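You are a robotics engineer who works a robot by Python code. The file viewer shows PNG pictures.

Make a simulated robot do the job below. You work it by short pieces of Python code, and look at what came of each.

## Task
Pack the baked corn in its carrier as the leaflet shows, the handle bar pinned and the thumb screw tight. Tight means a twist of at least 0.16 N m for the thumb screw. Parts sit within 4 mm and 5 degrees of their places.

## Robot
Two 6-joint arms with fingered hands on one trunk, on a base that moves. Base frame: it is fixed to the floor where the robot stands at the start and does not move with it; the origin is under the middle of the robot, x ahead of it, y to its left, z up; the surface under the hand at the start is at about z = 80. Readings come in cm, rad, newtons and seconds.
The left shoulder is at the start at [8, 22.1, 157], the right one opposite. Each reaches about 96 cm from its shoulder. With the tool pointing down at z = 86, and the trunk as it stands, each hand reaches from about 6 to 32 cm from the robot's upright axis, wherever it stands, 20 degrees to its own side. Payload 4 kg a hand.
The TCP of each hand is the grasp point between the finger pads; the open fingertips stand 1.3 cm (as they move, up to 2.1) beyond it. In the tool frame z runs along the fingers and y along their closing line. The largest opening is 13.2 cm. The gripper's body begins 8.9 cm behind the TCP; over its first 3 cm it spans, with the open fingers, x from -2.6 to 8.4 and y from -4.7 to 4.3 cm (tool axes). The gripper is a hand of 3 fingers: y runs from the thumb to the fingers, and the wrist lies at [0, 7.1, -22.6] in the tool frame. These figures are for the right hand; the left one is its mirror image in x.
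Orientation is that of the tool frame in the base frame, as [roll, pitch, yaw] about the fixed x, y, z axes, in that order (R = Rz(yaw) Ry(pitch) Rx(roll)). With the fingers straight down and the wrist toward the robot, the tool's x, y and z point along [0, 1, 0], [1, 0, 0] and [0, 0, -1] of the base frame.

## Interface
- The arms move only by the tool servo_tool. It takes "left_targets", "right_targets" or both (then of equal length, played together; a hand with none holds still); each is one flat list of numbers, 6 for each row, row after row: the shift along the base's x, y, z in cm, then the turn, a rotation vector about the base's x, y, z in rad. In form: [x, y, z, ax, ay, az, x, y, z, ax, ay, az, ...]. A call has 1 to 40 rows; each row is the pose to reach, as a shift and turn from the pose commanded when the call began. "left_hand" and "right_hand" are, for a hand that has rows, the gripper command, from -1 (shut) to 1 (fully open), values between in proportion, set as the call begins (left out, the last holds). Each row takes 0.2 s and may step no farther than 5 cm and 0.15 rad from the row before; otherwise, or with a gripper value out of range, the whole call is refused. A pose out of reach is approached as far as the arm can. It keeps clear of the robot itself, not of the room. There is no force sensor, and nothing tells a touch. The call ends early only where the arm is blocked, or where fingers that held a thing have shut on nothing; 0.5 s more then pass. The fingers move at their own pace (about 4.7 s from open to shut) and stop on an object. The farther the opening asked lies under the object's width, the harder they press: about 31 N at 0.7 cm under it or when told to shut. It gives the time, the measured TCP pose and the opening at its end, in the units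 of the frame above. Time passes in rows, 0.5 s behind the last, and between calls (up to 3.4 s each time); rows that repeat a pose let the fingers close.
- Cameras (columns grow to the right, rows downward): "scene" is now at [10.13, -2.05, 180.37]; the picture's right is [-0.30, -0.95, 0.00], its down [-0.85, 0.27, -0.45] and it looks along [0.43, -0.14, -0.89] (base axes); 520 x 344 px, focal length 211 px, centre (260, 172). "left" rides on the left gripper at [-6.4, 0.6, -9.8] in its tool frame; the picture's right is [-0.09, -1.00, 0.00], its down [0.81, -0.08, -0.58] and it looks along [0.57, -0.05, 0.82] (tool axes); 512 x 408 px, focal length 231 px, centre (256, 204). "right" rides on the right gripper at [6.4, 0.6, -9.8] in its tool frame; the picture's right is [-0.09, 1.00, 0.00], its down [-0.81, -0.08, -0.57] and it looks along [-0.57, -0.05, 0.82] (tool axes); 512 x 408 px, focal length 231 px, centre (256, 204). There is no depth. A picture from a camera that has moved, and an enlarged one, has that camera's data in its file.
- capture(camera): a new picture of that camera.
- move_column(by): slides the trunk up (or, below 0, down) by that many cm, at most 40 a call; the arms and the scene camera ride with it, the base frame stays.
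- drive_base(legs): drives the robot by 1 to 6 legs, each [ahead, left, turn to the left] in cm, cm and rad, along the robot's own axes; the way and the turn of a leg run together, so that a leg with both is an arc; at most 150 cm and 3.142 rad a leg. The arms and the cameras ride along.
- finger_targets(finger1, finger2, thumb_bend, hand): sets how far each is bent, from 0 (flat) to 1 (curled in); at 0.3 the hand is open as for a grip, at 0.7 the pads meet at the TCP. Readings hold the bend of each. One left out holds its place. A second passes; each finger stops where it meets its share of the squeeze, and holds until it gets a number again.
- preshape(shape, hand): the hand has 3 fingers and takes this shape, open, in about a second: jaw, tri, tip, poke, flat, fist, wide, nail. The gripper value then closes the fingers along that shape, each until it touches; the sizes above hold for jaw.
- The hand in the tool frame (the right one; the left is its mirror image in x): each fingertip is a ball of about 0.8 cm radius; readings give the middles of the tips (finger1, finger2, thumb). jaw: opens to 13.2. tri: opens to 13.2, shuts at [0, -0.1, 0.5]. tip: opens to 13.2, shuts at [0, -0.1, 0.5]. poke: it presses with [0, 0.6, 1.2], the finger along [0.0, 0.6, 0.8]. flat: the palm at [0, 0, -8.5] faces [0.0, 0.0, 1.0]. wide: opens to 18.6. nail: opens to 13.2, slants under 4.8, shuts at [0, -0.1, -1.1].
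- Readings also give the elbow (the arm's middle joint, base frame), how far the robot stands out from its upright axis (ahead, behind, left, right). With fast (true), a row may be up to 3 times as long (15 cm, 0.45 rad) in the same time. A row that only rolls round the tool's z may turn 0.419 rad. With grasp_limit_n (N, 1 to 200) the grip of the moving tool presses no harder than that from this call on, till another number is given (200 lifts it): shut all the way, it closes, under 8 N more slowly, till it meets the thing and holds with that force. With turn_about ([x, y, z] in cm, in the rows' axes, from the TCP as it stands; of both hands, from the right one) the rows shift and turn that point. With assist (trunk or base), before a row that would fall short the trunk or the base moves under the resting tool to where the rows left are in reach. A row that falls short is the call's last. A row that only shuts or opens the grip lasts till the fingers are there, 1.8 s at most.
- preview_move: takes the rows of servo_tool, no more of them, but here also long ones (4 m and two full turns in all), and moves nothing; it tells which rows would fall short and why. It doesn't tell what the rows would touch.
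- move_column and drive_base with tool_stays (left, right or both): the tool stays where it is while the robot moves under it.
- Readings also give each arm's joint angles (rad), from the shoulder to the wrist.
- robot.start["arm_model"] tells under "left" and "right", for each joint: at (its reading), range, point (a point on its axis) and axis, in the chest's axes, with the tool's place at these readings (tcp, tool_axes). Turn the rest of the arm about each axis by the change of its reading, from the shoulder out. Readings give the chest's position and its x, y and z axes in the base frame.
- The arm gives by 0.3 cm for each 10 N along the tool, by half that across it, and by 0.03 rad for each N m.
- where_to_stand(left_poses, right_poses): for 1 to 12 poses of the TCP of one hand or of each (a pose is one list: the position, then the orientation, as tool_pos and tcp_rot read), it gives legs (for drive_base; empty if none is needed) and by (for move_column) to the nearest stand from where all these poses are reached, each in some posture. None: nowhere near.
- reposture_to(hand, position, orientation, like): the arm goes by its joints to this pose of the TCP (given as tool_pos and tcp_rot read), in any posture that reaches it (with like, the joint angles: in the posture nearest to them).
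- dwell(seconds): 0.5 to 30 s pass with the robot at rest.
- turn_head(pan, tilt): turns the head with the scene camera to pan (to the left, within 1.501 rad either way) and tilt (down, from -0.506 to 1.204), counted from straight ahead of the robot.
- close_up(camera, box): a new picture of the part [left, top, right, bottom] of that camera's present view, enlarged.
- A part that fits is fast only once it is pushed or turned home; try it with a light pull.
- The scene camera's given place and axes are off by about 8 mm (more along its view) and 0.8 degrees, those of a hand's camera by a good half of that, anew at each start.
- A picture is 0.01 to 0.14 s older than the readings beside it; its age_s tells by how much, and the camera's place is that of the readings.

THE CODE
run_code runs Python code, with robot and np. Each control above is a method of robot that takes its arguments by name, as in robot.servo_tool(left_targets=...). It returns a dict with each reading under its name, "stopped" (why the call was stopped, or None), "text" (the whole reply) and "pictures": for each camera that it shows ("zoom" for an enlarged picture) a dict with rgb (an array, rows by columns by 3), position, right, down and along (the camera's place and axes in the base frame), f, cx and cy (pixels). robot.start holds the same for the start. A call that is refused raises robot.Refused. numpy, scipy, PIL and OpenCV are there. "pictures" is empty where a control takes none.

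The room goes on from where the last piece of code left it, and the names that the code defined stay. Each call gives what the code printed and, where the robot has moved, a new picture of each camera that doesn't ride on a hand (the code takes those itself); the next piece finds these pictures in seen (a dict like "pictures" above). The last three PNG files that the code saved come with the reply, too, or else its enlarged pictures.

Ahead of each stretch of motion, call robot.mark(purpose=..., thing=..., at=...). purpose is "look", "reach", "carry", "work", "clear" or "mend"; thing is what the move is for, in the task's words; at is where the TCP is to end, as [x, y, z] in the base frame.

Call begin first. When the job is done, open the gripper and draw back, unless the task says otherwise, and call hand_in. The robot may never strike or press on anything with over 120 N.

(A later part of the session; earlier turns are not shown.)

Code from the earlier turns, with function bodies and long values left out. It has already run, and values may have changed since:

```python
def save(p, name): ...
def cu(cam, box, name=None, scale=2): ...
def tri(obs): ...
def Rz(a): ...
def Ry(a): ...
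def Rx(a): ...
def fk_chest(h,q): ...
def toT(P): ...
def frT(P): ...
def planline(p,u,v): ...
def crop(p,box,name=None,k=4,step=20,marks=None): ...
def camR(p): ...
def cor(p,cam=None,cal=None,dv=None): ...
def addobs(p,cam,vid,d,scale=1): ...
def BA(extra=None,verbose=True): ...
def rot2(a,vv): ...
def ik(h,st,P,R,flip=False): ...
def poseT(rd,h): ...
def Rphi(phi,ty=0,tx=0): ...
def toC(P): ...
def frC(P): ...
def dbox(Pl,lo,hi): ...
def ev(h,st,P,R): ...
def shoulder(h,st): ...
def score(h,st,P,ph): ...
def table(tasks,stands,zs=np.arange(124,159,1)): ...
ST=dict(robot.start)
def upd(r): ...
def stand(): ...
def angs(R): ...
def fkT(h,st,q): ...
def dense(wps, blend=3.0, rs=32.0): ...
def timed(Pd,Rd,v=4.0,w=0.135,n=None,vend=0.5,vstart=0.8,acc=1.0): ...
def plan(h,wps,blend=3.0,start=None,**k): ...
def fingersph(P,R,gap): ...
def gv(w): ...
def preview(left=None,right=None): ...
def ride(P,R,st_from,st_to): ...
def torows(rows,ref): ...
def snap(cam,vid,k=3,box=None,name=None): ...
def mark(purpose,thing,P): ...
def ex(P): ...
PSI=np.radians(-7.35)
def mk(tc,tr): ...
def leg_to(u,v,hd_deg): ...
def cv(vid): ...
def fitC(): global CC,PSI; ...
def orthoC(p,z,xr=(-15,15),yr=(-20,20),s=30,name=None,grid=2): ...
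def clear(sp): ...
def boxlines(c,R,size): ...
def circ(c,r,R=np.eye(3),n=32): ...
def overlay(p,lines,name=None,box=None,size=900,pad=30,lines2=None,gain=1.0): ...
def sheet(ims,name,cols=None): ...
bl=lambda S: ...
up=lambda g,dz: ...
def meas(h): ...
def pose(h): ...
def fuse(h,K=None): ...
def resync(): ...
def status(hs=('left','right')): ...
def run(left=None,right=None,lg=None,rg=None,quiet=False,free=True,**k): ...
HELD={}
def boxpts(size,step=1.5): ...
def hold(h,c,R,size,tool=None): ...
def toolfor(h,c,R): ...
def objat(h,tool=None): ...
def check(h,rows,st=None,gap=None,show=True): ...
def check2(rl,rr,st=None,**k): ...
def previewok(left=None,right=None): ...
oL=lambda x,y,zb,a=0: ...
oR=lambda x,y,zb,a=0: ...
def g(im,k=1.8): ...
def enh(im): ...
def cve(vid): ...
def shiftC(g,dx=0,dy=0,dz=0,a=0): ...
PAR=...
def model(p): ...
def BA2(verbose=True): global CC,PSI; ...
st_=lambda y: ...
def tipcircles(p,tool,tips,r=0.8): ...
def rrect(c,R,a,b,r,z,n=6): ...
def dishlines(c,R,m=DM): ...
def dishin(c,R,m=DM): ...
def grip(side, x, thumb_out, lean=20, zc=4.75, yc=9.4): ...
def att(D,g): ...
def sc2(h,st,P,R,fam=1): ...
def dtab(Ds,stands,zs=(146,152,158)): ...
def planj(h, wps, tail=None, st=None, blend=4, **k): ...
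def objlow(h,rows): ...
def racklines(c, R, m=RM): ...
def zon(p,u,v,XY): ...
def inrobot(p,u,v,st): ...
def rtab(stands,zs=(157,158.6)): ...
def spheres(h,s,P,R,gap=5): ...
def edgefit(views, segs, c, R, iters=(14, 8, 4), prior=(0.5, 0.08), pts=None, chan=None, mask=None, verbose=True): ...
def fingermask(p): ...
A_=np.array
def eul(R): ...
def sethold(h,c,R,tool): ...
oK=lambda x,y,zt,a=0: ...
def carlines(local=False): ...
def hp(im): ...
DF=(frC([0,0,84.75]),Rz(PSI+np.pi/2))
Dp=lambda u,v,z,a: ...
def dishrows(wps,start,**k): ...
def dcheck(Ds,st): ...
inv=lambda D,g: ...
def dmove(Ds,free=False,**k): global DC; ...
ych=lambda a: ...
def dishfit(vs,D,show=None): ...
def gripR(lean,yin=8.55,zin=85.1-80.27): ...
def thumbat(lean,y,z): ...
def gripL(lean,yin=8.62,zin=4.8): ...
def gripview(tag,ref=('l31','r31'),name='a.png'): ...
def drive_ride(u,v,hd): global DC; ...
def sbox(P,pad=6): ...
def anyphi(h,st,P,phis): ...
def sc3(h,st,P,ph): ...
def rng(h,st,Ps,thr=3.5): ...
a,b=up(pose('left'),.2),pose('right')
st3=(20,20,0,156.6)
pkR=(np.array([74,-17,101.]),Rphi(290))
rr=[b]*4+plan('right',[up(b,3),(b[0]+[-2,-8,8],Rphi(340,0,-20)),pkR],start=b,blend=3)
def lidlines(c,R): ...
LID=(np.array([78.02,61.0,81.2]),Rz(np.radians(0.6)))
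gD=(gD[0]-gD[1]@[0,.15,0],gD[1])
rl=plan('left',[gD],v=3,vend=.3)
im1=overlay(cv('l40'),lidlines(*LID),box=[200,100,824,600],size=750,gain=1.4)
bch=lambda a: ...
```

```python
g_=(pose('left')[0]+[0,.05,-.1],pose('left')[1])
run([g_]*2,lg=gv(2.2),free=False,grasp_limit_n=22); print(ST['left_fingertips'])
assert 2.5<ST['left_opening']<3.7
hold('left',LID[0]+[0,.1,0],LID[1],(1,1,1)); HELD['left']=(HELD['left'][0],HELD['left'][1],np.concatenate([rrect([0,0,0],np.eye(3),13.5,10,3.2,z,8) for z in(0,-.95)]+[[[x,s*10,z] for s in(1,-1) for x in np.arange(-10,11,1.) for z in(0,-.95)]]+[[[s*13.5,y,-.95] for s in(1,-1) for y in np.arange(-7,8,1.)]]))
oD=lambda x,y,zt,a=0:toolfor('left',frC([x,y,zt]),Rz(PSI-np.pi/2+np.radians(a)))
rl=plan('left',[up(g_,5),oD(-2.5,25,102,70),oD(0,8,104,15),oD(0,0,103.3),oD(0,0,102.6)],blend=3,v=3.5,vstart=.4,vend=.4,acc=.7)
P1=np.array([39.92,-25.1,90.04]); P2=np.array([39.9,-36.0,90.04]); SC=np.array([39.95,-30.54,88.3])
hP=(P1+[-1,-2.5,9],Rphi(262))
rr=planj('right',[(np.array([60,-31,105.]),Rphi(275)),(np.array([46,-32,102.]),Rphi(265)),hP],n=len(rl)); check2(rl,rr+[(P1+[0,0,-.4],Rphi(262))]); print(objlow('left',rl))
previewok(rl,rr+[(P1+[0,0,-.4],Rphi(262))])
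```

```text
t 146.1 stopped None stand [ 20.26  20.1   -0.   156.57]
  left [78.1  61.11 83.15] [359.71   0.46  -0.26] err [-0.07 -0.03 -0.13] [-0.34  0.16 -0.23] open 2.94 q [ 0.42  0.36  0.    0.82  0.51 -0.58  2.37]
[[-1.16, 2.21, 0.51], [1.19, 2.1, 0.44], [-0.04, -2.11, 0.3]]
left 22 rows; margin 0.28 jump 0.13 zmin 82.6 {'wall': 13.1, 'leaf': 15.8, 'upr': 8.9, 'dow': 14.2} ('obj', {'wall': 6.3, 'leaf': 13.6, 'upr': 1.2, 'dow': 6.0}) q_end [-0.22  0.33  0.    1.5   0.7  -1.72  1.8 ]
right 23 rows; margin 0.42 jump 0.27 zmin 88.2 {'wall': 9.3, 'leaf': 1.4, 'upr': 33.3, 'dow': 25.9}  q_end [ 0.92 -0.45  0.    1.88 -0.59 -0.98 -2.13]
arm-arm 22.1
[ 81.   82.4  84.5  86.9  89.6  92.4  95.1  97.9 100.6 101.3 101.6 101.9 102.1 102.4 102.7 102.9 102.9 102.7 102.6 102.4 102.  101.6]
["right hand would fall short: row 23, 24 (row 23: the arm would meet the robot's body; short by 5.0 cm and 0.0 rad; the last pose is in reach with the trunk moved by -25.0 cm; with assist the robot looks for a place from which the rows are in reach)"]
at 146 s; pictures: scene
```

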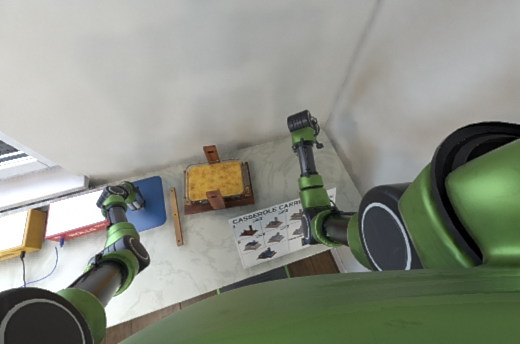

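```python
mark('carry','lid',oD(0,0,90.3)[0]); run(rl)
snap('left','l41',3); snap('scene','s41',6,sbox(lidlines(*objat('left'))+carlines()))
def lidfit(vs,D,prior=(0.5,0.04)):
    ps=[cv(v) for v in vs]; segs=[]
    for p in ps:
        o=D[1].T@(toT(p['position'])-D[0]); L=rrect([0,0,0],np.eye(3),13.47,9.97,3.2,0); sg=[]
        for a,b in zip(L[:-1],L[1:]):
            t=(b-a)/np.linalg.norm(b-a); n=np.array([t[1],-t[0],0]); d=o-(a+b)/2
            sg.append(A_([a,b])+[0,0,-.05 if d@n<0 else -.35])
        segs.append(sg)
    return edgefit(ps,segs,*D,iters=(24,12,5),chan=lambda a:(255*(a[...,2]-a[...,0])/(a.sum(-1)+30))[...,None],prior=prior)
c,R=lidfit(['l41','s41'],objat('left')); print(toC(c),eul(Rz(-PSI+np.pi/2)@R))
overlay(cv('l41'),lidlines(c,R),'a.png',box=[0,0,1536,1224],size=1100,gain=1.3,lines2=carlines())
overlay(cv('s41'),lidlines(c,R),'b.png',size=1000,lines2=carlines());
```

```text
t 151.4 stopped None stand [ 20.12  19.96  -0.01 156.54]
  left [ 75.97  24.17 104.58] [262.18   0.23   0.09] err [-0.17 -0.06 -0.1 ] [-0.18  0.14  0.21] open 2.93 q [-0.22  0.33  0.    1.5   0.7  -1.72  1.8 ]
edgefit n [73, 146] median res 0.32 d [ 0.35 -0.08  0.12] [-0.36 -0.08  0.37]
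[  0.193  -0.129 102.624] [ 0.01 -0.54  0.57]
at 151 s; pictures: scene, a.png, b.png
```

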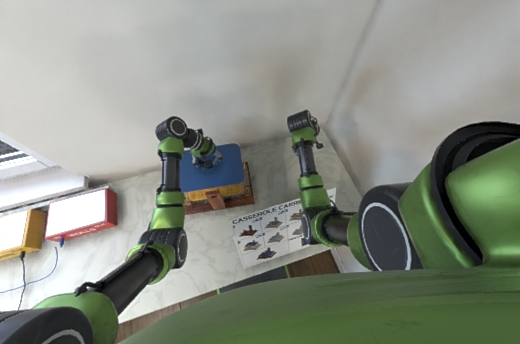

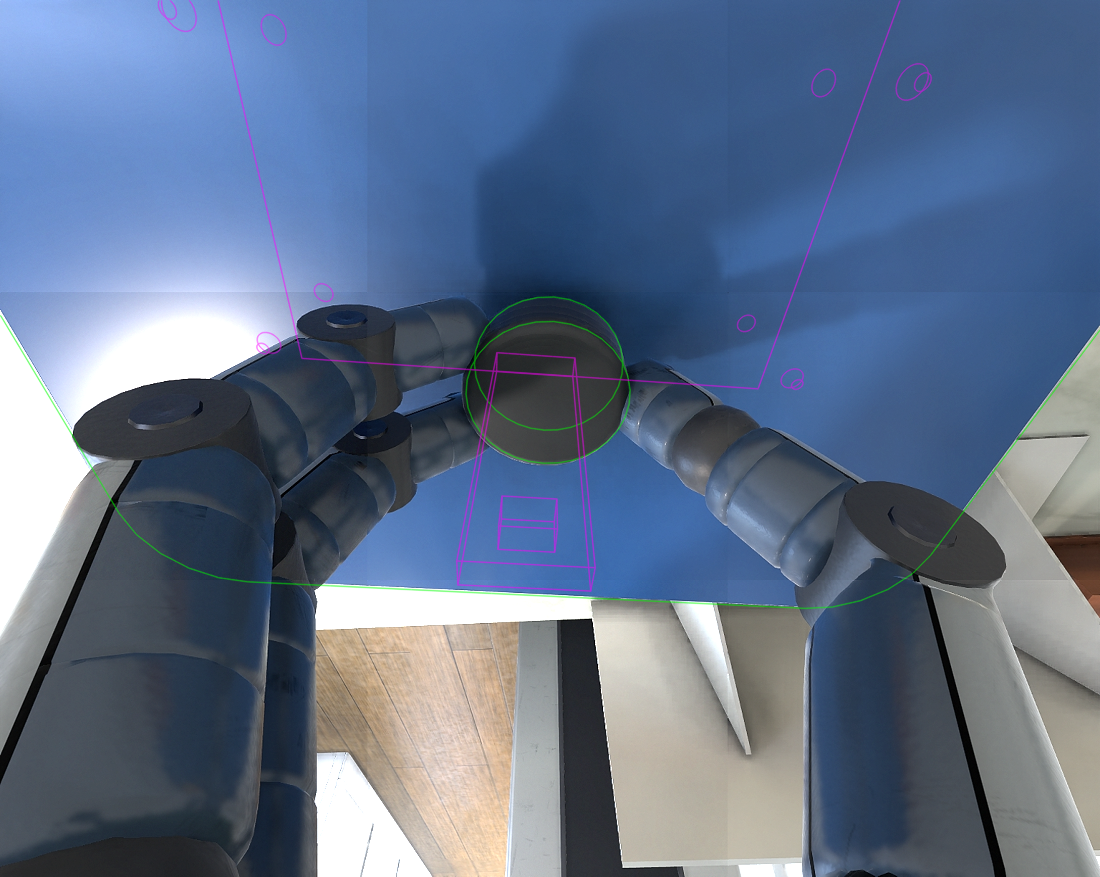

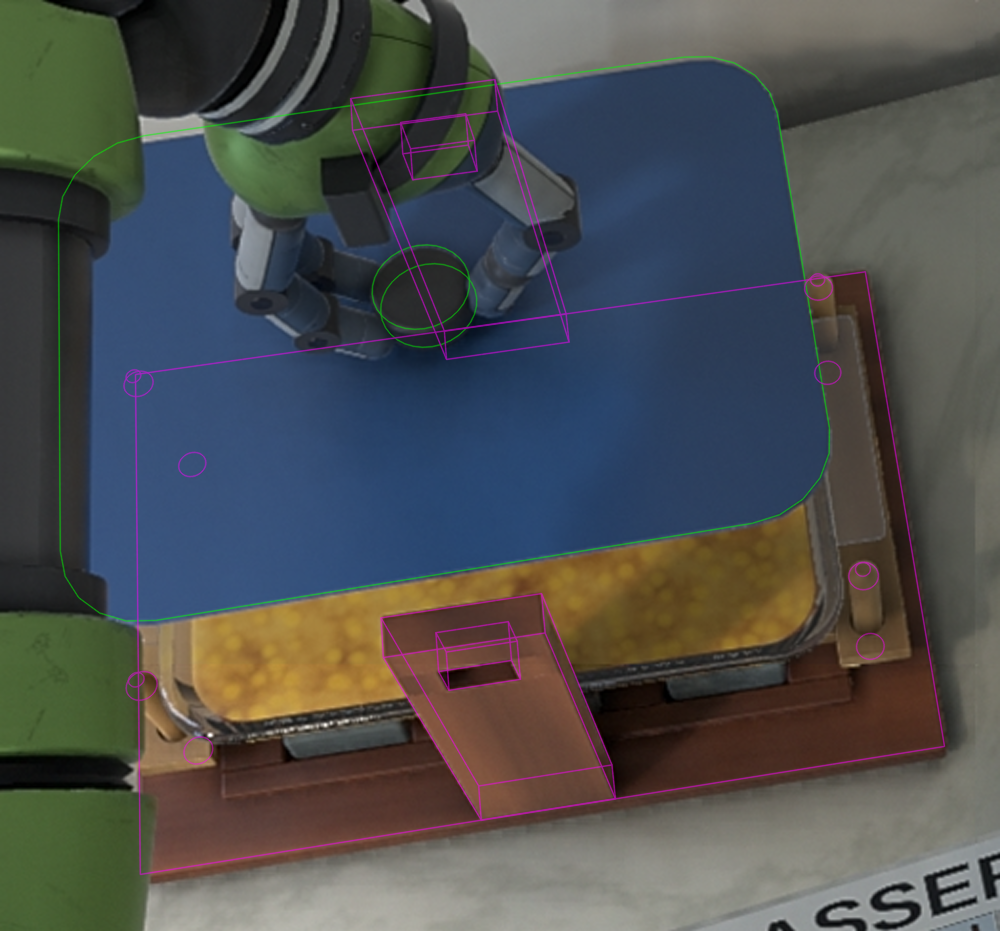

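```python
sethold('left',c,R,pose('left'))
run(plan('left',[oD(0,0,101.8),oD(0,0,99.8)],blend=.5,v=0.6,vstart=.3,vend=.4))
snap('left','l42',3); snap('scene','s42',6,sbox(lidlines(*objat('left'))+carlines()))
c,R=lidfit(['l42','s42'],objat('left')); print(toC(c),eul(Rz(-PSI+np.pi/2)@R))
sheet([overlay(cv('l42'),lidlines(c,R),box=[350,400,1250,1000],size=800,gain=1.3,lines2=carlines()),overlay(cv('s42'),lidlines(c,R),size=800,lines2=carlines())],'a.png')
```

```text
t 152.9 stopped None stand [ 20.12  19.96  -0.   156.54]
  left [ 75.93  24.31 101.98] [261.26   0.23  -0.61] err [ 0.02 -0.04  0.16] [ 0.04  0.05 -0.21] open 2.93 q [-0.22  0.32  0.    1.44  0.69 -1.67  1.74]
edgefit n [78, 141] median res 0.67 d [-0.11  0.11 -0.07] [-0.39  0.13  0.04]
[-0.099  0.06  99.883] [-0.13 -0.38 -0.16]
at 153 s; pictures: scene, a.png
```

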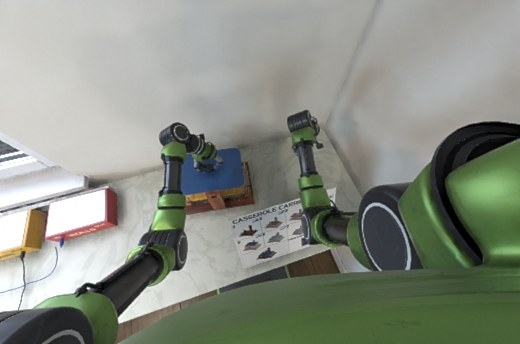

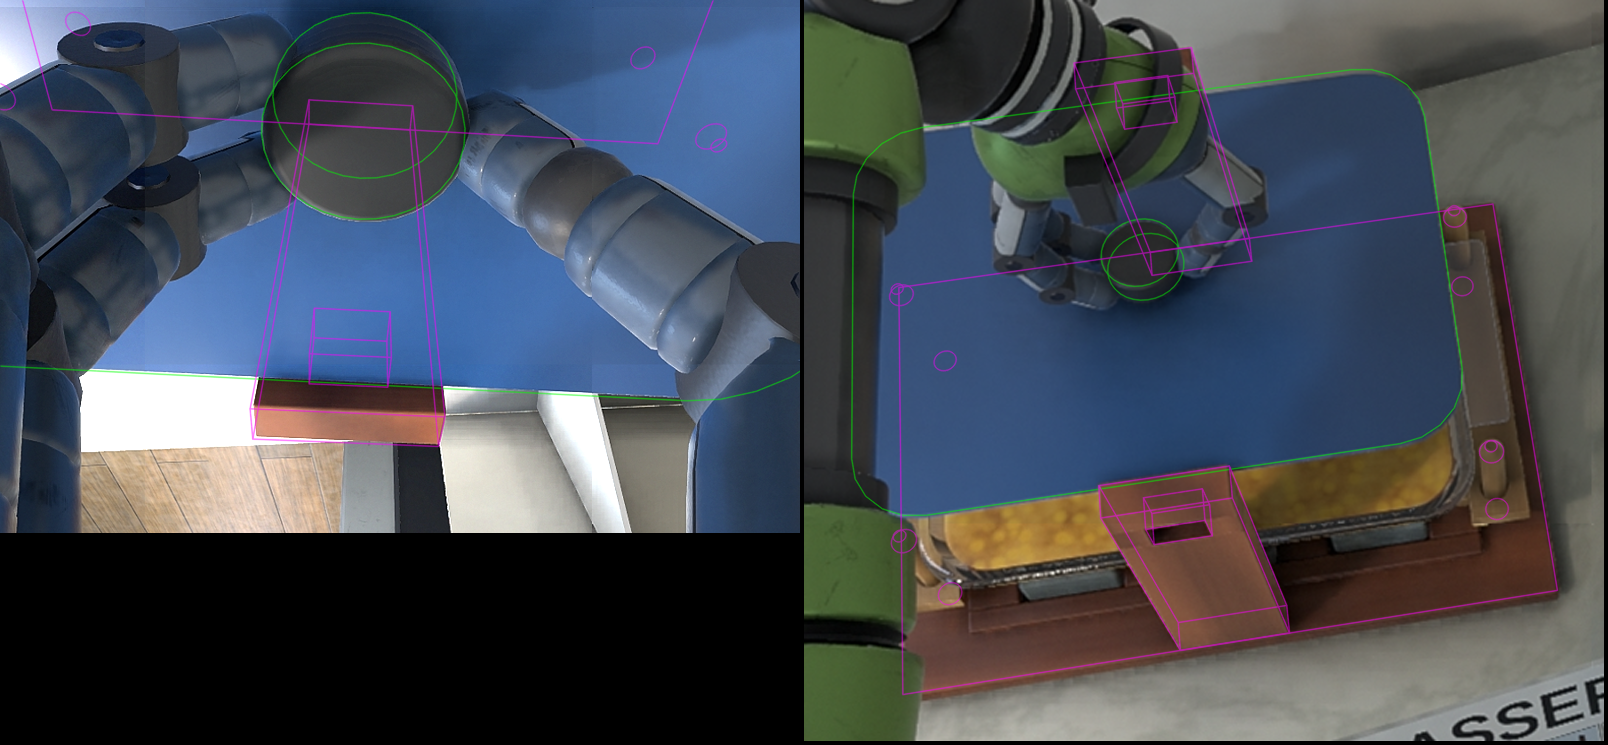

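```python
rl=plan('left',[oD(0.04,0,90.25)],v=1.6,vstart=.4,vend=.2,acc=.35); check('left',rl); run(rl,free=False)
snap('left','l43',3); snap('scene','s43',6,sbox(lidlines(*objat('left'))+carlines()))
c,R=lidfit(['l43','s43'],objat('left')); print(toC(c),eul(Rz(-PSI+np.pi/2)@R))
sheet([overlay(cv('l43'),lidlines(c,R),box=[0,0,1536,1224],size=800,gain=1.3,lines2=carlines()),overlay(cv('s43'),lidlines(c,R),size=800,lines2=carlines())],'a.png')
```

```text
left 11 rows; margin 0.35 jump 0.04 zmin 90.8 {'wall': 14.1, 'leaf': 13.9, 'upr': 2.2, 'dow': 12.0} ('obj', {'wall': 11.3, 'leaf': 14.8, 'upr': 0.3, 'dow': 0.3}) q_end [-0.22  0.34  0.    1.12  0.69 -1.44  1.56]
t 155.5 stopped None stand [ 20.15  20.08   0.   156.6 ]
  left [75.88 24.3  92.5 ] [261.26   0.11  -0.61] err [-0.07 -0.05  0.23] [ 0.02 -0.06 -0.21] open 2.91 q [-0.22  0.34  0.    1.13  0.69 -1.45  1.56]
edgefit n [74, 132] median res 0.53 d [0.02 0.08 0.02] [ 0.21 -0.46 -0.1 ]
[-0.004  0.028 90.502] [ 0.49  0.29 -0.31]
at 156 s; pictures: scene, a.png
```

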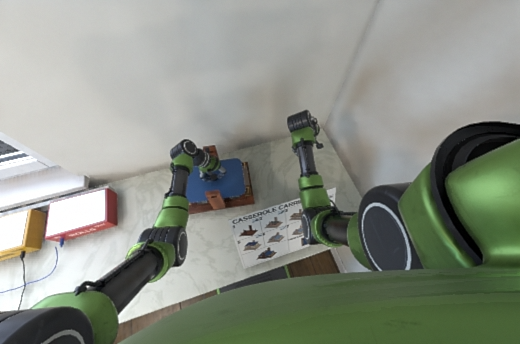

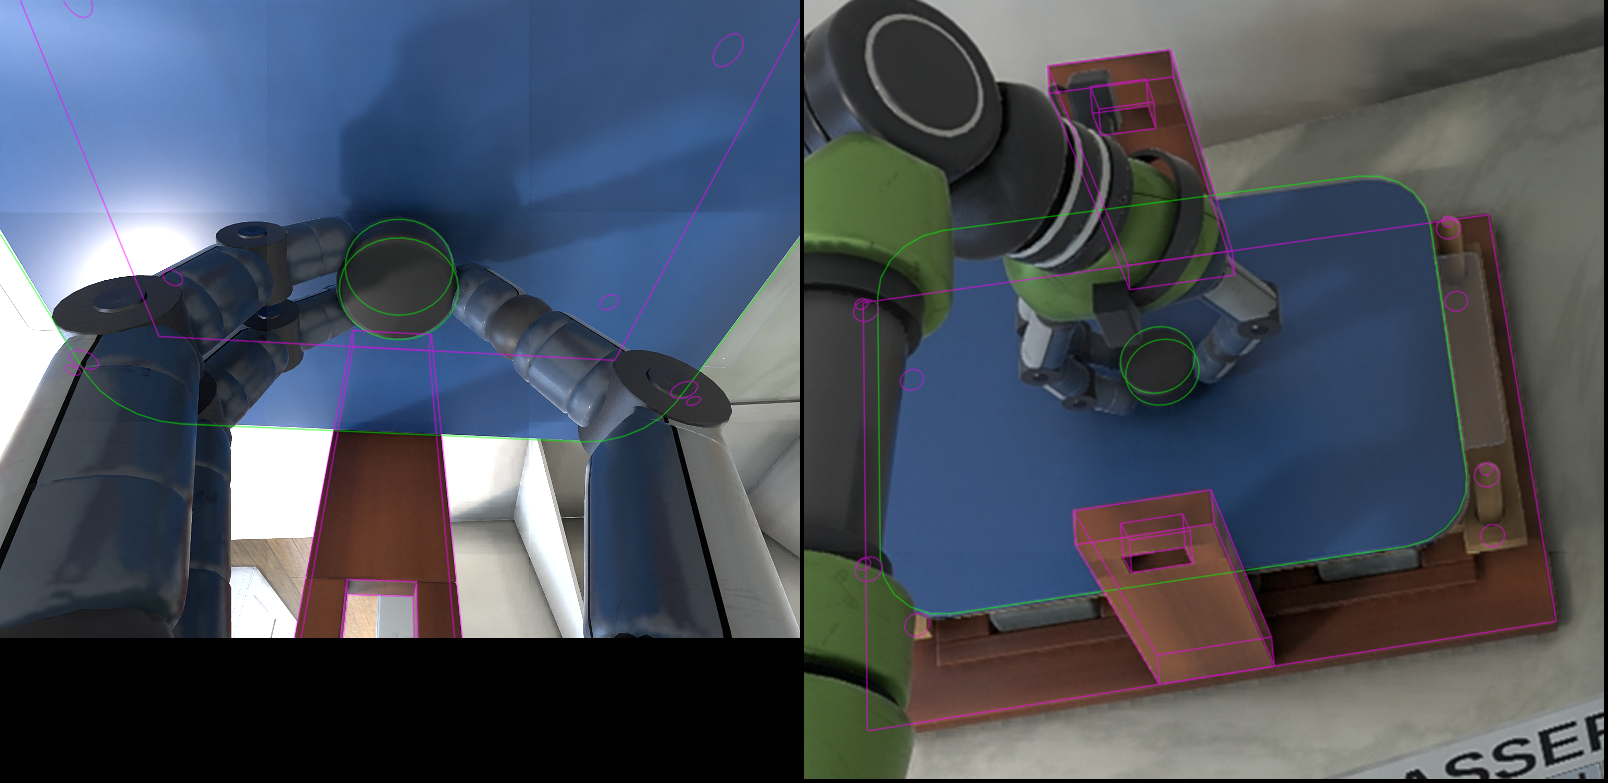

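```python
HELD.clear(); a=up(pose('left'),.1)
BAR=(np.array([PAR['bu'],PAR['bv'],PAR['bz']]),Rz(PAR['ba'])); BT=1.7
def barlines(c,R): return boxlines(c+R@[0,0,-BT/2],R,(2*14.48,2.3,BT))+[circ(c+R@[x,0,0],r,R) for x,r in[(-12.66,.5),(12.66,.5),(0,.45)]]
gBar=(BAR[0]+BAR[1]@[-10.6,0,-.42],Rphi(270+np.degrees(PAR['ba'])))
rl=[a]*3+plan('left',[up(a,3.5),shiftC(a,-3,14,4.5),up(gBar,11),up(gBar,5)],start=a); check('left',rl+[gBar],gap=4.6)
if previewok(rl+[gBar]):
    mark('reach','handle bar',gBar[0]); run(rl,lg=gv(4.6))
    snap('right','r44',3); snap('left','l44',3); snap('scene','s44',6,sbox(carlines()+barlines(*BAR)))
    LF_=(frC([0,0,90.4]),Rz(PSI-np.pi/2))
    overlay(cv('s44'),lidlines(*LF_)+barlines(*BAR),'a.png',size=1000)
    sheet([overlay(cv('r44'),lidlines(*LF_),box=[936,0,1536,800],size=800),overlay(cv('l44'),barlines(*BAR),box=[300,0,1300,900],size=800)],'b.png')
```

```text
left 19 rows; margin 0.21 jump 0.20 zmin 80.2 {'wall': 14.1, 'leaf': 14.0, 'upr': 2.3, 'dow': 4.8}  q_end [ 0.38 -0.12  0.    1.36  0.64 -1.55  1.08]
['every row is in reach']
t 159.8 stopped None stand [ 20.1   20.25  -0.   156.58]
  left [56.77 46.62 86.58] [270.43   0.     0.21] err [-0.14  0.12  0.03] [-0.21 -0.   -0.21] open 4.7 q [ 0.39 -0.17  0.    1.56  0.65 -1.67  1.16]
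at 160 s; pictures: scene, a.png, b.png
```

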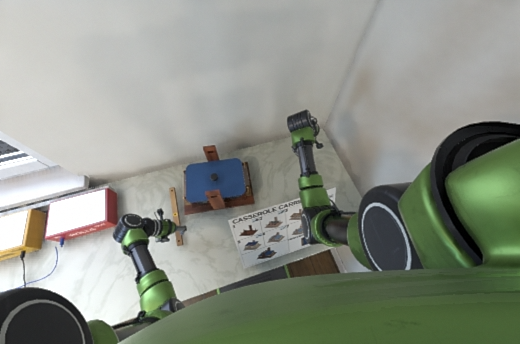

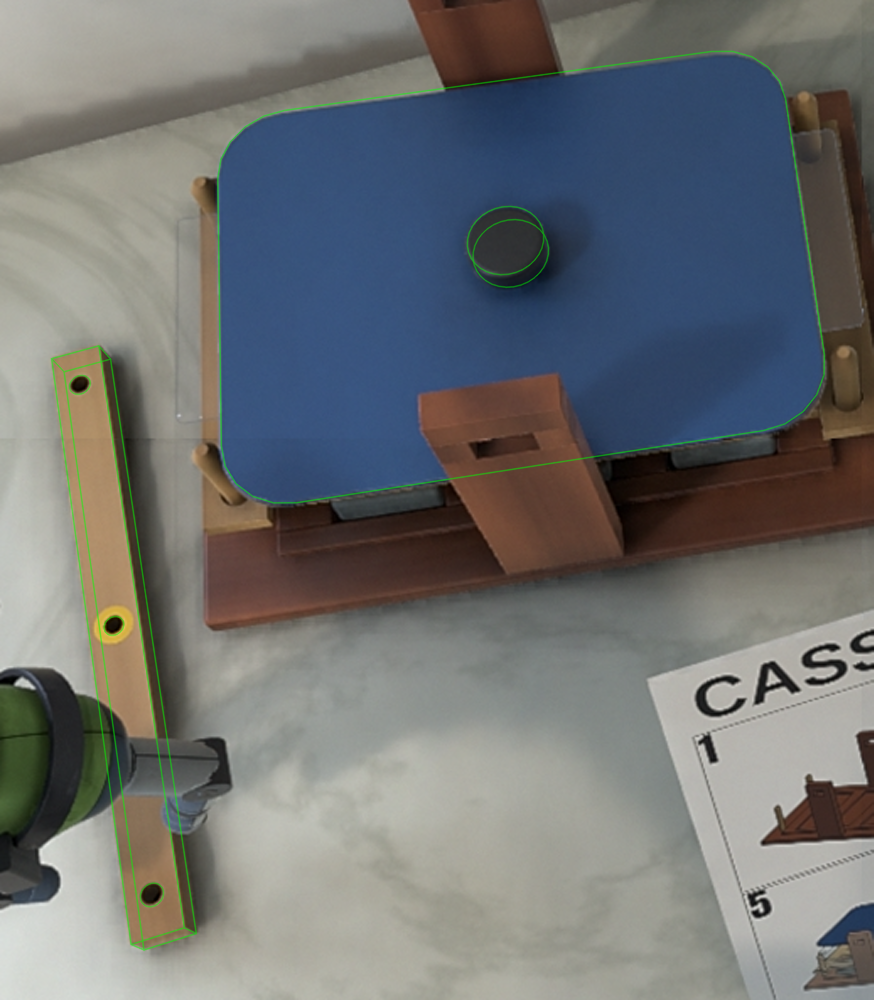

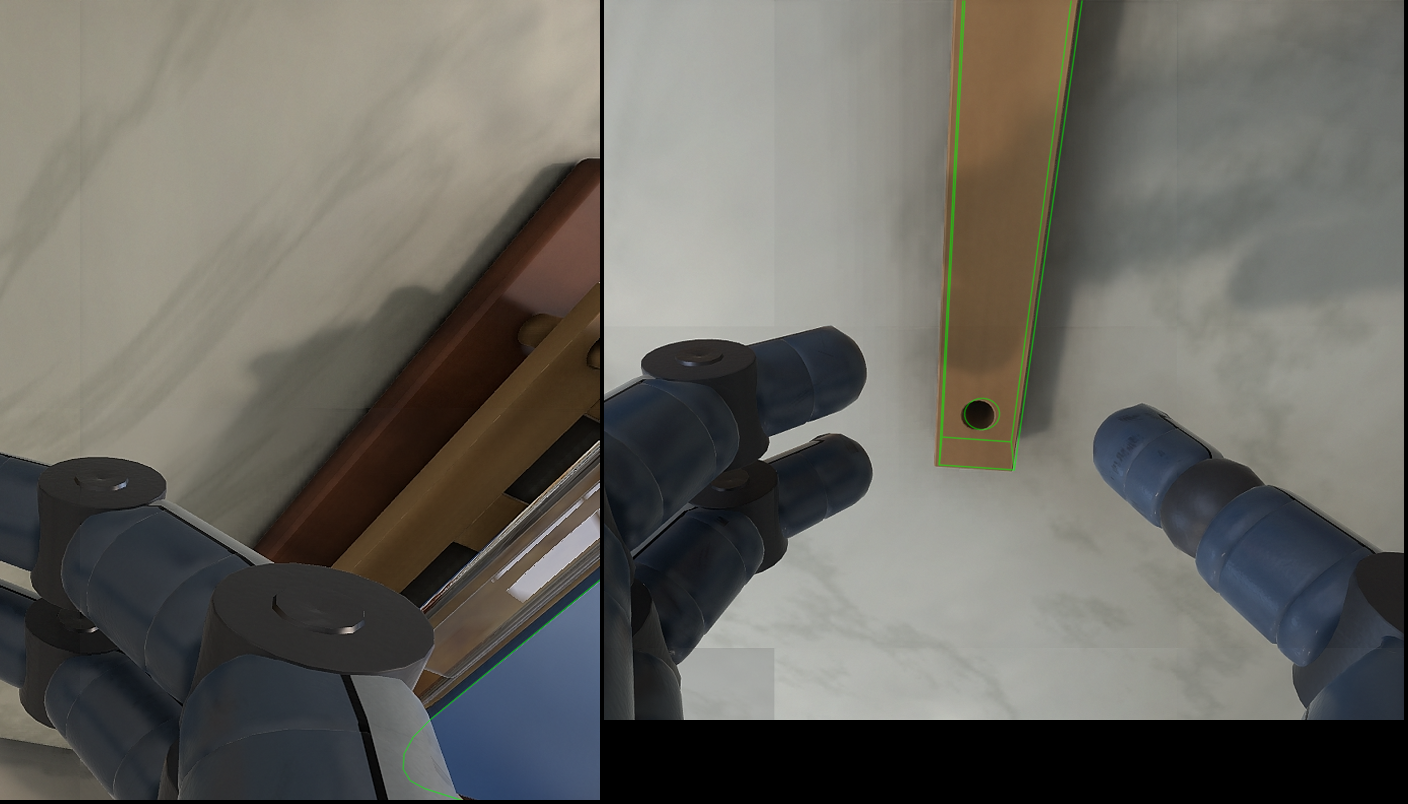

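```python
def pv(h,rows):
    n=len(rows); t=robot.preview_move(**{h+'_targets':torows(rows[::int(np.ceil(n/38))]+rows[-2:],pose(h))})['text'].split('\n')[0]
    return 'ok' if 'fall short' not in t else t[t.find('('):][:70]
for nm,P,lift in [('p1',P1,5),('p2',P2,5),('sc',SC,8)]:
    for ph in (150,180,210,240):
        g=(P+[0,0,-.4],Rphi(ph))
        try:
            rr=planj('right',[(np.array([58,-31,106.]),Rphi(250,0,-10)),up(g,lift)])+[g]
        except Exception as e: print(nm,ph,'x'); continue
        print(nm,ph,pv('right',rr),end=' '); check('right',[up(g,lift),g],gap=3.2 if nm!='sc' else 4.6)
```

```text
p1 150 (row 15: joint 5 at its end (1 is at the shoulder); short by 1.2 cm an right 2 rows; margin -0.24 jump 0.16 zmin 88.2 {'wall': 12.5, 'leaf': 1.1, 'upr': 39.7, 'dow': 37.5}  q_end [ 0.99 -0.15  0.    1.64 -0.34 -2.11 -0.55]
p1 180 (row 18: joint 5 at its end (1 is at the shoulder); short by 0.9 cm an right 2 rows; margin -0.03 jump 0.16 zmin 88.2 {'wall': 16.0, 'leaf': 2.8, 'upr': 40.2, 'dow': 38.7}  q_end [ 0.9  -0.21  0.    1.69 -0.56 -1.91 -0.97]
p1 210 ok right 2 rows; margin 0.27 jump 0.16 zmin 88.2 {'wall': 17.5, 'leaf': 1.6, 'upr': 41.1, 'dow': 39.2}  q_end [ 0.84 -0.29  0.    1.76 -0.68 -1.63 -1.35]
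p1 240 ok right 2 rows; margin 0.57 jump 0.16 zmin 88.2 {'wall': 16.9, 'leaf': 1.6, 'upr': 41.5, 'dow': 38.7}  q_end [ 0.85 -0.39  0.    1.83 -0.69 -1.27 -1.74]
p2 150 (row 16: joint 5 at its end (1 is at the shoulder); short by 0.8 cm an right 2 rows; margin -0.16 jump 0.17 zmin 88.2 {'wall': 1.6, 'leaf': 9.2, 'upr': 41.6, 'dow': 42.6}  q_end [ 1.13  0.11  0.    1.35 -0.42 -2.03 -0.69]
p2 180 ok right 2 rows; margin 0.08 jump 0.17 zmin 88.2 {'wall': 5.1, 'leaf': 9.3, 'upr': 40.5, 'dow': 42.1}  q_end [ 1.07  0.04  0.    1.44 -0.62 -1.81 -1.12]
p2 210 ok right 2 rows; margin 0.39 jump 0.16 zmin 88.2 {'wall': 6.6, 'leaf': 8.9, 'upr': 39.8, 'dow': 42.0}  q_end [ 1.05 -0.06  0.    1.55 -0.7  -1.51 -1.52]
p2 240 ok right 2 rows; margin 0.73 jump 0.16 zmin 88.2 {'wall': 6.0, 'leaf': 8.9, 'upr': 39.5, 'dow': 42.3}  q_end [ 1.08 -0.15  0.    1.64 -0.64 -1.16 -1.96]
sc 150 (row 15: joint 5 at its end (1 is at the shoulder); short by 1.1 cm an right 2 rows; margin -0.24 jump 0.26 zmin 86.5 {'wall': 7.0, 'leaf': 3.8, 'upr': 40.0, 'dow': 41.5}  q_end [ 1.07 -0.01  0.    1.45 -0.38 -2.03 -0.61]
sc 180 ok right 2 rows; margin -0.01 jump 0.26 zmin 86.5 {'wall': 10.6, 'leaf': 4.4, 'upr': 39.7, 'dow': 41.4}  q_end [ 1.   -0.08  0.    1.52 -0.59 -1.82 -1.03]
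sc 210 ok right 2 rows; margin 0.30 jump 0.26 zmin 86.5 {'wall': 12.1, 'leaf': 4.6, 'upr': 39.8, 'dow': 41.3}  q_end [ 0.96 -0.17  0.    1.61 -0.7  -1.53 -1.42]
sc 240 ok right 2 rows; margin 0.62 jump 0.26 zmin 86.5 {'wall': 11.3, 'leaf': 4.8, 'upr': 40.2, 'dow': 41.6}  q_end [ 0.98 -0.26  0.    1.69 -0.68 -1.17 -1.84]
at 160 s; pictures: scene
```

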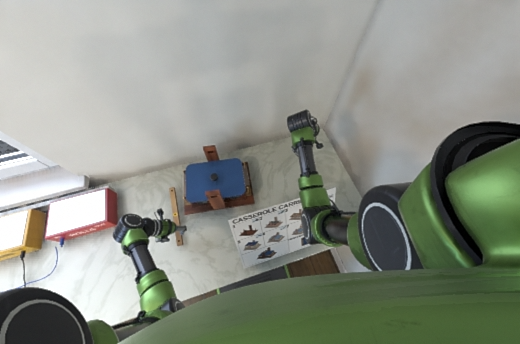

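```python
import inspect
status()
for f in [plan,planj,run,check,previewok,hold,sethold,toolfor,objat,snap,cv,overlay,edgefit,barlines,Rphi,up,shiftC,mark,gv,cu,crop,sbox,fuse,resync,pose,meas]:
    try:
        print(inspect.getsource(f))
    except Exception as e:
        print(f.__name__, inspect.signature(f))
```

```text
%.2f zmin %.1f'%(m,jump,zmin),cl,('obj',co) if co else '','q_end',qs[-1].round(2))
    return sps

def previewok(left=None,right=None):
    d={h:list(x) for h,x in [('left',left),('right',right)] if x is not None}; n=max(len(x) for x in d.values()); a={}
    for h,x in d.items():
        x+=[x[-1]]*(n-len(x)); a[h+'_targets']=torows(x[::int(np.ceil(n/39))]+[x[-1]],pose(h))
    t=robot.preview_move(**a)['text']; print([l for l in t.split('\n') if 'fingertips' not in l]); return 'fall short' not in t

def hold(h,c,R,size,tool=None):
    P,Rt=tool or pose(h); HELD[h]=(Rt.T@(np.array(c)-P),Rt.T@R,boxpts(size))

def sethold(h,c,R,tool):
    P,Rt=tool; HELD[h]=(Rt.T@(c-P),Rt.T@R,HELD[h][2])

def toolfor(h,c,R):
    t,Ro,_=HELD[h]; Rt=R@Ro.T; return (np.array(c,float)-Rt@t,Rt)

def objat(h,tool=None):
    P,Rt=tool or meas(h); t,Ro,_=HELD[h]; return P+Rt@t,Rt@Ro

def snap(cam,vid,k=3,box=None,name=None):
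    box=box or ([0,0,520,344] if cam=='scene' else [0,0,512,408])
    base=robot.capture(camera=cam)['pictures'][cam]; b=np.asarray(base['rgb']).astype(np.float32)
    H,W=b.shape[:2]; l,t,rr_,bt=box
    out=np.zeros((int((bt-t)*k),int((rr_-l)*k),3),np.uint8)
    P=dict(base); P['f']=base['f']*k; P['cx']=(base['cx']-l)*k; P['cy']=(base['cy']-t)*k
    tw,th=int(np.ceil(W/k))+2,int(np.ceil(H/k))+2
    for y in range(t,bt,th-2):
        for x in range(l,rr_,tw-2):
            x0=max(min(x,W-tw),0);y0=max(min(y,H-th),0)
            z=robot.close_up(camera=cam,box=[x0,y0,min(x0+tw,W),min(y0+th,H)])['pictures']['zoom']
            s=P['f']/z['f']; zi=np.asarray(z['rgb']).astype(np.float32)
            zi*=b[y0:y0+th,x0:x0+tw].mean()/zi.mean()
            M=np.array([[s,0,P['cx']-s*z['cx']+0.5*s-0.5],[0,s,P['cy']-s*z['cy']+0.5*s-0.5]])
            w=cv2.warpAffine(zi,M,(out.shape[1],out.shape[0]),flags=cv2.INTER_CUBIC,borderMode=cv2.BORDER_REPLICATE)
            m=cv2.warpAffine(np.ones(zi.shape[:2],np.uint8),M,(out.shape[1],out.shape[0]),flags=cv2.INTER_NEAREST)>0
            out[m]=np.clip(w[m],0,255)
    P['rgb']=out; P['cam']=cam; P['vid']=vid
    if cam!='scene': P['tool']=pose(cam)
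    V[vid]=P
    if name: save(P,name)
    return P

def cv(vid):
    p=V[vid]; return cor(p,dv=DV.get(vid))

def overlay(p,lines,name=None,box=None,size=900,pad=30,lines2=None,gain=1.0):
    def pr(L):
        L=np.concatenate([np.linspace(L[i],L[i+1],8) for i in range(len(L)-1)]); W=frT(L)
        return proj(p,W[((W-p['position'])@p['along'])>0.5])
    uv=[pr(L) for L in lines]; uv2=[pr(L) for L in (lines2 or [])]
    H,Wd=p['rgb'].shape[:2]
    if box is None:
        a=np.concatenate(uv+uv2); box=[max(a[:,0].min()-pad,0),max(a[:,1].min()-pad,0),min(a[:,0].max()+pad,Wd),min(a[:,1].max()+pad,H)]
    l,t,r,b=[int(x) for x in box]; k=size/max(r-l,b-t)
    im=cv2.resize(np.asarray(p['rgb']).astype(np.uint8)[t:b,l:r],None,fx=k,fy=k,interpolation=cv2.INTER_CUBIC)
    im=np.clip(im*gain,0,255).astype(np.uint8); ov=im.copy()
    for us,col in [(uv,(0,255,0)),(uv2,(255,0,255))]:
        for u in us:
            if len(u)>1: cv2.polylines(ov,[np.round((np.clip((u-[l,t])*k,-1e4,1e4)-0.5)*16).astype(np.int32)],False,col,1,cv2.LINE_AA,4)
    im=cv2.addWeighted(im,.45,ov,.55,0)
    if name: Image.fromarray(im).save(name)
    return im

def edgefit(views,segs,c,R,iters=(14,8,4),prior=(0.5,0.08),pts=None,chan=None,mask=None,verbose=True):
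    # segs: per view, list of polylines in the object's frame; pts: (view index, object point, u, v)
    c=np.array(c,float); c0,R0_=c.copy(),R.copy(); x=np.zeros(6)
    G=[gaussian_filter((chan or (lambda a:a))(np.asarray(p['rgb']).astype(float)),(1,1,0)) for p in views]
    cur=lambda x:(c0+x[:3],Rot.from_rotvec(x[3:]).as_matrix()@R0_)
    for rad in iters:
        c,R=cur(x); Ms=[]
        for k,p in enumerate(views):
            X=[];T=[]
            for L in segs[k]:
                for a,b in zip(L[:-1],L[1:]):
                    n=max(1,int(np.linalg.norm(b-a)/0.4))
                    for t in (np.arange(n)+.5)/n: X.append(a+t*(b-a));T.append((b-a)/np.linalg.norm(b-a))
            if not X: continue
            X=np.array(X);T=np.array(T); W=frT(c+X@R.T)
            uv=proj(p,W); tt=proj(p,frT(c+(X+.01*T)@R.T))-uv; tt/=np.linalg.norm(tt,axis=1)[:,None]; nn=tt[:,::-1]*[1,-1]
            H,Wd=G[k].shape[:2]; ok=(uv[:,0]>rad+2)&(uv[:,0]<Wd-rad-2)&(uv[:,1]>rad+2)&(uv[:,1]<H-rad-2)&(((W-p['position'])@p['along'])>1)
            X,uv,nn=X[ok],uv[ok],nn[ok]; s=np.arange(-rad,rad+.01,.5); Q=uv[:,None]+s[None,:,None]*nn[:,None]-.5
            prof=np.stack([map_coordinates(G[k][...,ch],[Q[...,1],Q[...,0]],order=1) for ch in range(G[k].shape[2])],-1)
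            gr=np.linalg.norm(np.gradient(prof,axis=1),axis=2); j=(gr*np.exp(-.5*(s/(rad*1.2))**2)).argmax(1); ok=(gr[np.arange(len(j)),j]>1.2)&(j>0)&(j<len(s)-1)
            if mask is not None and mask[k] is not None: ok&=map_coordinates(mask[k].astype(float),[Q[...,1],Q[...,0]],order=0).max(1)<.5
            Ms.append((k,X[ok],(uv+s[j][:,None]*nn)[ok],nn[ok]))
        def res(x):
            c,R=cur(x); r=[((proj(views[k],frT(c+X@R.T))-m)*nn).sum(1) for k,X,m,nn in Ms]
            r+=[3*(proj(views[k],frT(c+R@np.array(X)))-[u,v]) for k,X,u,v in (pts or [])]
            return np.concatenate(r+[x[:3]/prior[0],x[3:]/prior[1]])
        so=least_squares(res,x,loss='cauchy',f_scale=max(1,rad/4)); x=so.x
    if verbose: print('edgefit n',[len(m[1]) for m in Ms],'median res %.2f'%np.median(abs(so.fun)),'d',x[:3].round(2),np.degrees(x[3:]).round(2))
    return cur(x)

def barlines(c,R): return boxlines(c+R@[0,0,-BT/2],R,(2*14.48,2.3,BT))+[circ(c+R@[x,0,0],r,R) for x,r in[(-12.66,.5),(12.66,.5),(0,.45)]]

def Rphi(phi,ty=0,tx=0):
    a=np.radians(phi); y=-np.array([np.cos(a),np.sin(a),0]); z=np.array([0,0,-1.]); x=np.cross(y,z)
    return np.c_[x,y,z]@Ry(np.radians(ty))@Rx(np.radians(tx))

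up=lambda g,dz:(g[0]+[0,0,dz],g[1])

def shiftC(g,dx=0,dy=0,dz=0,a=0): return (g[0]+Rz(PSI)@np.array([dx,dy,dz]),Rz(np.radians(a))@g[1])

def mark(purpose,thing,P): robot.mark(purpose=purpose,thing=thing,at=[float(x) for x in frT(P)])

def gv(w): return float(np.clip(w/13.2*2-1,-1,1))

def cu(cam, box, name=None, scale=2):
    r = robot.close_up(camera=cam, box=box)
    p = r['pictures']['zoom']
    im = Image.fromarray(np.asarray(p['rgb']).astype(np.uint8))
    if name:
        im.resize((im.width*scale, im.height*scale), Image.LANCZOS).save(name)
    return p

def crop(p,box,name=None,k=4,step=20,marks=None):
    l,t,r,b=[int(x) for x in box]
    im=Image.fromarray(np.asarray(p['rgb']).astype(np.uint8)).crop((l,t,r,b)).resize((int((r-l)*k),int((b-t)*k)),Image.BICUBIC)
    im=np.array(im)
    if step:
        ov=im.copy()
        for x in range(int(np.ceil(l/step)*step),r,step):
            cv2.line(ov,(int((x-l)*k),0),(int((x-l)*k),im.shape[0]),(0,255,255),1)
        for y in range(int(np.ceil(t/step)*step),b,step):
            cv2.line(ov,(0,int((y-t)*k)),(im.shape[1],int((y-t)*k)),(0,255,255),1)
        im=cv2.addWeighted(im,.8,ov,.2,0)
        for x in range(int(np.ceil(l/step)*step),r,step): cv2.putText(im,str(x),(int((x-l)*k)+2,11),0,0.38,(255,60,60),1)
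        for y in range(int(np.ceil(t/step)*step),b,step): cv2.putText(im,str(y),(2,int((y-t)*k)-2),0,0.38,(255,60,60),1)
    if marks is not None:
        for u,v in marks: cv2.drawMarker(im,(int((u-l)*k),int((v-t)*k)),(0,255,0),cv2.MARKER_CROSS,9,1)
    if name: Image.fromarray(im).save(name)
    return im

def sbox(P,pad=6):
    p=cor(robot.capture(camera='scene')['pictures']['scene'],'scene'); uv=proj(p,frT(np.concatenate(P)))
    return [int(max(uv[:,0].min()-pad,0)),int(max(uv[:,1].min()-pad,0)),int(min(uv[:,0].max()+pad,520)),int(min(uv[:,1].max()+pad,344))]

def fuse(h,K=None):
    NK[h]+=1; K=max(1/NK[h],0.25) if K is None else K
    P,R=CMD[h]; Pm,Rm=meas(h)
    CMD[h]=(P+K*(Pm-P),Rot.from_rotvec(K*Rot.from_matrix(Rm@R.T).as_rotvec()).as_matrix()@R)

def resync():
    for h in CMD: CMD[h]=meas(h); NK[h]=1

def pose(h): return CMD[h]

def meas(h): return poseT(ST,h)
at 160 s; pictures: none, as the robot has not moved
```

```python
status()
```

```text
t 159.8 stopped None stand [ 20.1   20.25  -0.   156.58]
  left [56.77 46.62 86.58] [270.43   0.     0.21] err [-0.1   0.09  0.02] [-0.15 -0.   -0.16] open 4.7 q [ 0.39 -0.17  0.    1.56  0.65 -1.67  1.16]
  right [ 73.86 -16.74 100.84] [289.62  -0.06  -0.49] err [-0.05  0.08 -0.05] [0.05 0.02 0.  ] open 3.34 q [ 0.19  0.16  0.    1.62 -0.59 -1.41 -2.12]
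at 160 s; pictures: none, as the robot has not moved
```

```python
p=snap('scene','s45',k=2,name='a.png')
p=snap('left','l45',k=2,name='b.png')
p=snap('right','r45',k=2,name='c.png')
print(BAR,gBar)
```

```text
(array([67.507, 46.614, 81.974]), array([[ 1.   , -0.011,  0.   ],
       [ 0.011,  1.   ,  0.   ],
       [ 0.   ,  0.   ,  1.   ]])) (array([56.907, 46.497, 81.554]), array([[-1.   , -0.011,  0.   ],
       [-0.011,  1.   ,  0.   ],
       [ 0.   ,  0.   , -1.   ]]))
at 160 s; pictures: a.png, b.png, c.png
```

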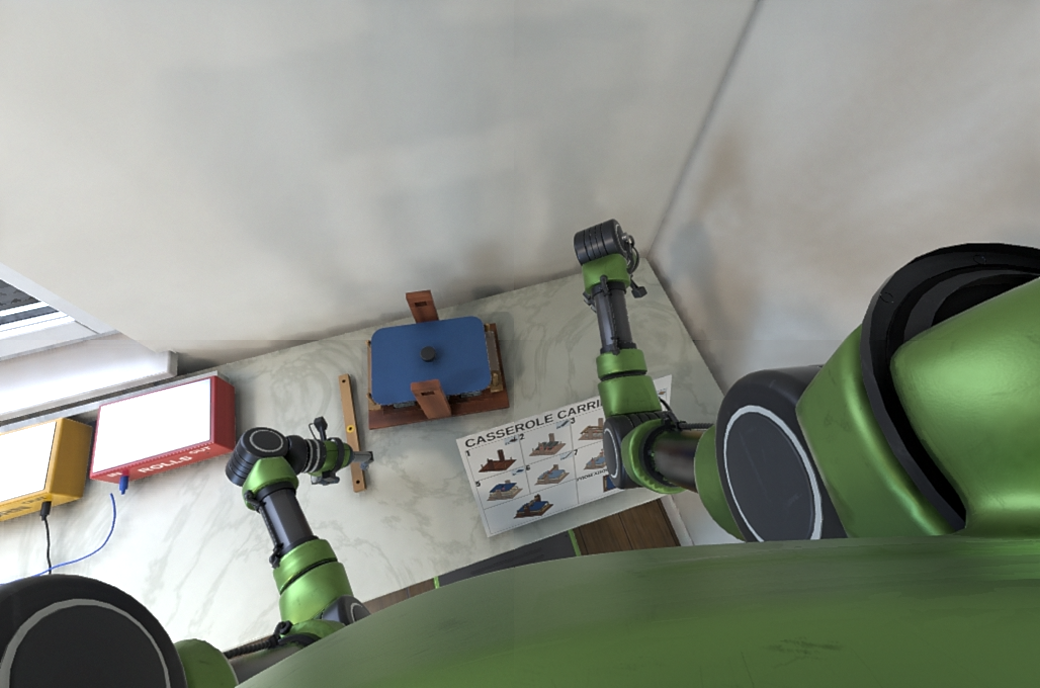

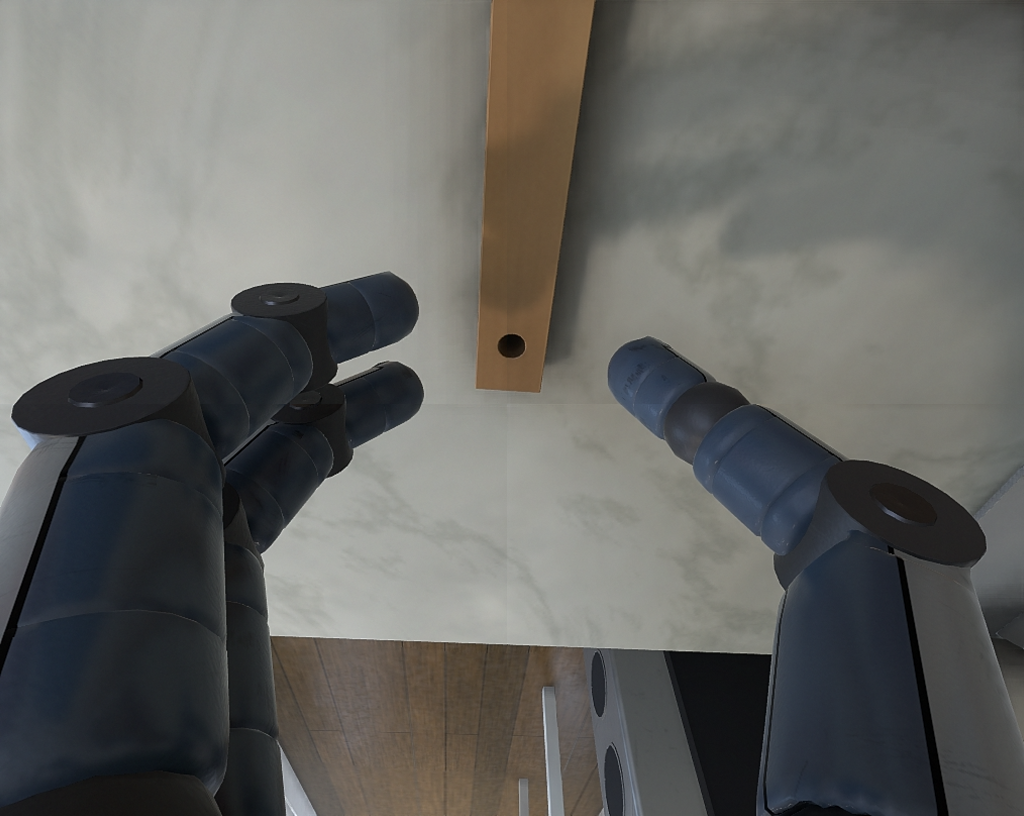

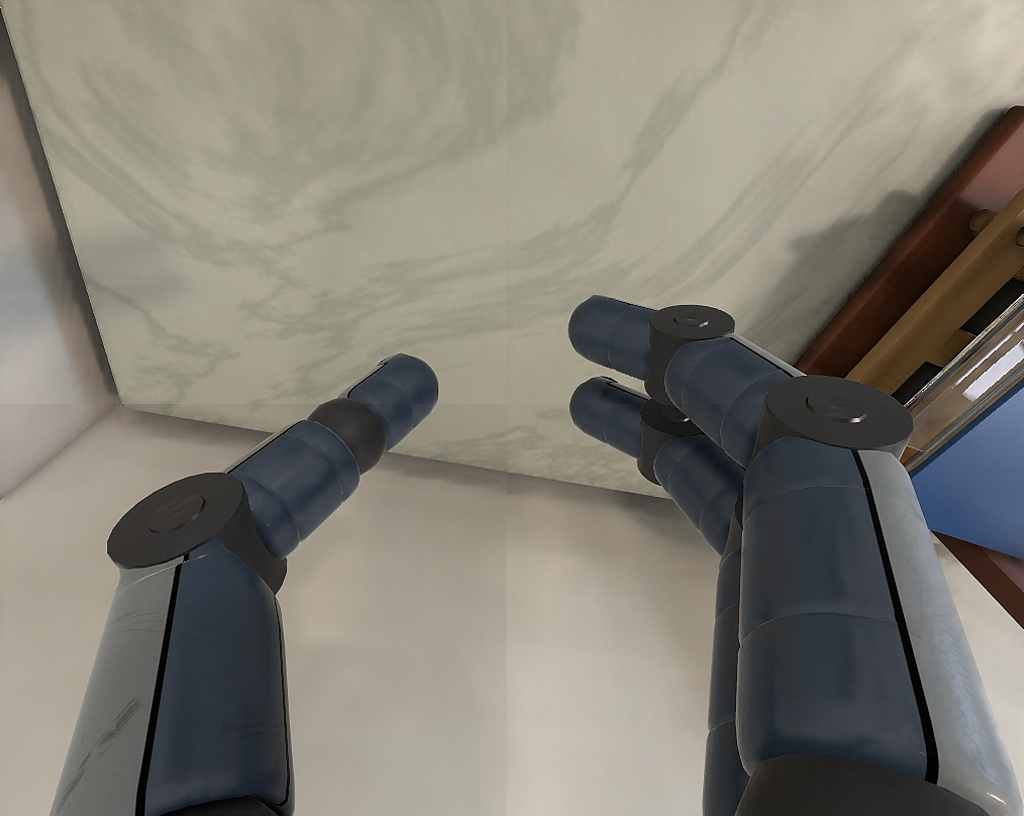

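```python
print(P1,P2,SC)
gP2=(np.array(P2)+[0,0,-0.45],Rphi(210))
hov=up(gP2,4.0)
rr=planj('right',[((58,-31,106),Rphi(250,0,-10)),up(gP2,8)],tail=[hov])
check('right',rr,gap=4)
previewok(right=rr)
for P,R in rr[::2]: print(P.round(1), ik('right',stand(),P,R)['q'].round(2))
```

```text
[ 39.92 -25.1   90.04] [ 39.9  -36.    90.04] [ 39.95 -30.54  88.3 ]
right 16 rows; margin 0.27 jump 0.09 zmin 92.2 {'wall': 6.4, 'leaf': 8.1, 'upr': 33.5, 'dow': 26.1}  q_end [ 1.05 -0.07  0.    1.68 -0.7  -1.6  -1.6 ]
['every row is in reach']
[ 73.2 -17.8 101.1] [ 0.22  0.16  0.    1.64 -0.58 -1.43 -2.12]
[ 70.  -21.9 102.3] [ 0.34  0.14  0.    1.69 -0.56 -1.51 -2.11]
[ 64.5 -27.1 104. ] [ 0.52  0.12  0.    1.78 -0.53 -1.63 -2.1 ]
[ 58.1 -31.  105.6] [ 0.7   0.1   0.    1.87 -0.5  -1.74 -2.07]
[ 52.  -33.8 102.8] [ 0.83  0.04  0.    1.85 -0.57 -1.73 -1.93]
[ 45.5 -35.5  99.9] [ 0.95 -0.02  0.    1.82 -0.64 -1.71 -1.79]
[ 40.6 -36.   97.5] [ 1.04 -0.07  0.    1.79 -0.7  -1.68 -1.68]
[ 39.9 -36.   94.4] [ 1.05 -0.08  0.    1.7  -0.7  -1.61 -1.61]
at 160 s; pictures: scene
```

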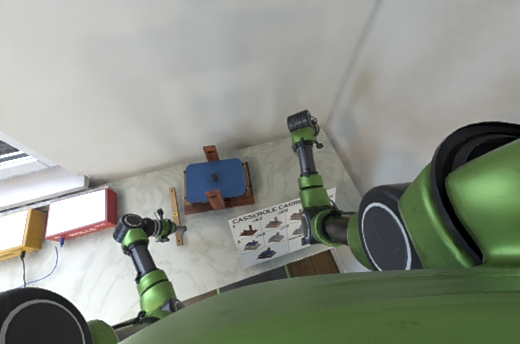

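```python
mark('reach','pin',gP2[0])
r=run(right=rr)
print({k:np.round(v,2) for k,v in ST.items() if 'right' in k and ('tip' in k or 'bend' in k)})
p=snap('right','r46',k=3)
def pinlines(top,R=np.eye(3),rh=0.875,hh=1.5,rs=0.5,L=3.67):
    top=np.array(top,float)
    return [circ(top,rh,R),circ(top+R@[0,0,-hh],rh,R),circ(top+R@[0,0,-L],rs,R),np.array([top,top+R@[0,0,-L]])]
overlay(cv('r46'),pinlines(P1)+pinlines(P2)+pinlines(SC,rh=1.6,hh=1.6,L=1.93),'a.png',size=1100,pad=80)
save(p,'b.png')
```

```text
t 164.4 stopped None stand [ 20.03  19.96  -0.   156.57]
  right [ 39.87 -35.96  93.6 ] [210.15   0.06   0.26] err [-0.03  0.04  0.01] [-0.08  0.26  0.15] open 3.34 q [ 1.04 -0.08  0.    1.68 -0.7  -1.59 -1.59]
{'right_bend': array([0.6, 0.6, 0.6]), 'right_fingertips': array([[ 1.28,  2.5 ,  0.51],
       [-1.19,  2.51,  0.55],
       [-0.03, -2.57,  0.41]])}
at 164 s; pictures: scene, a.png, b.png
```

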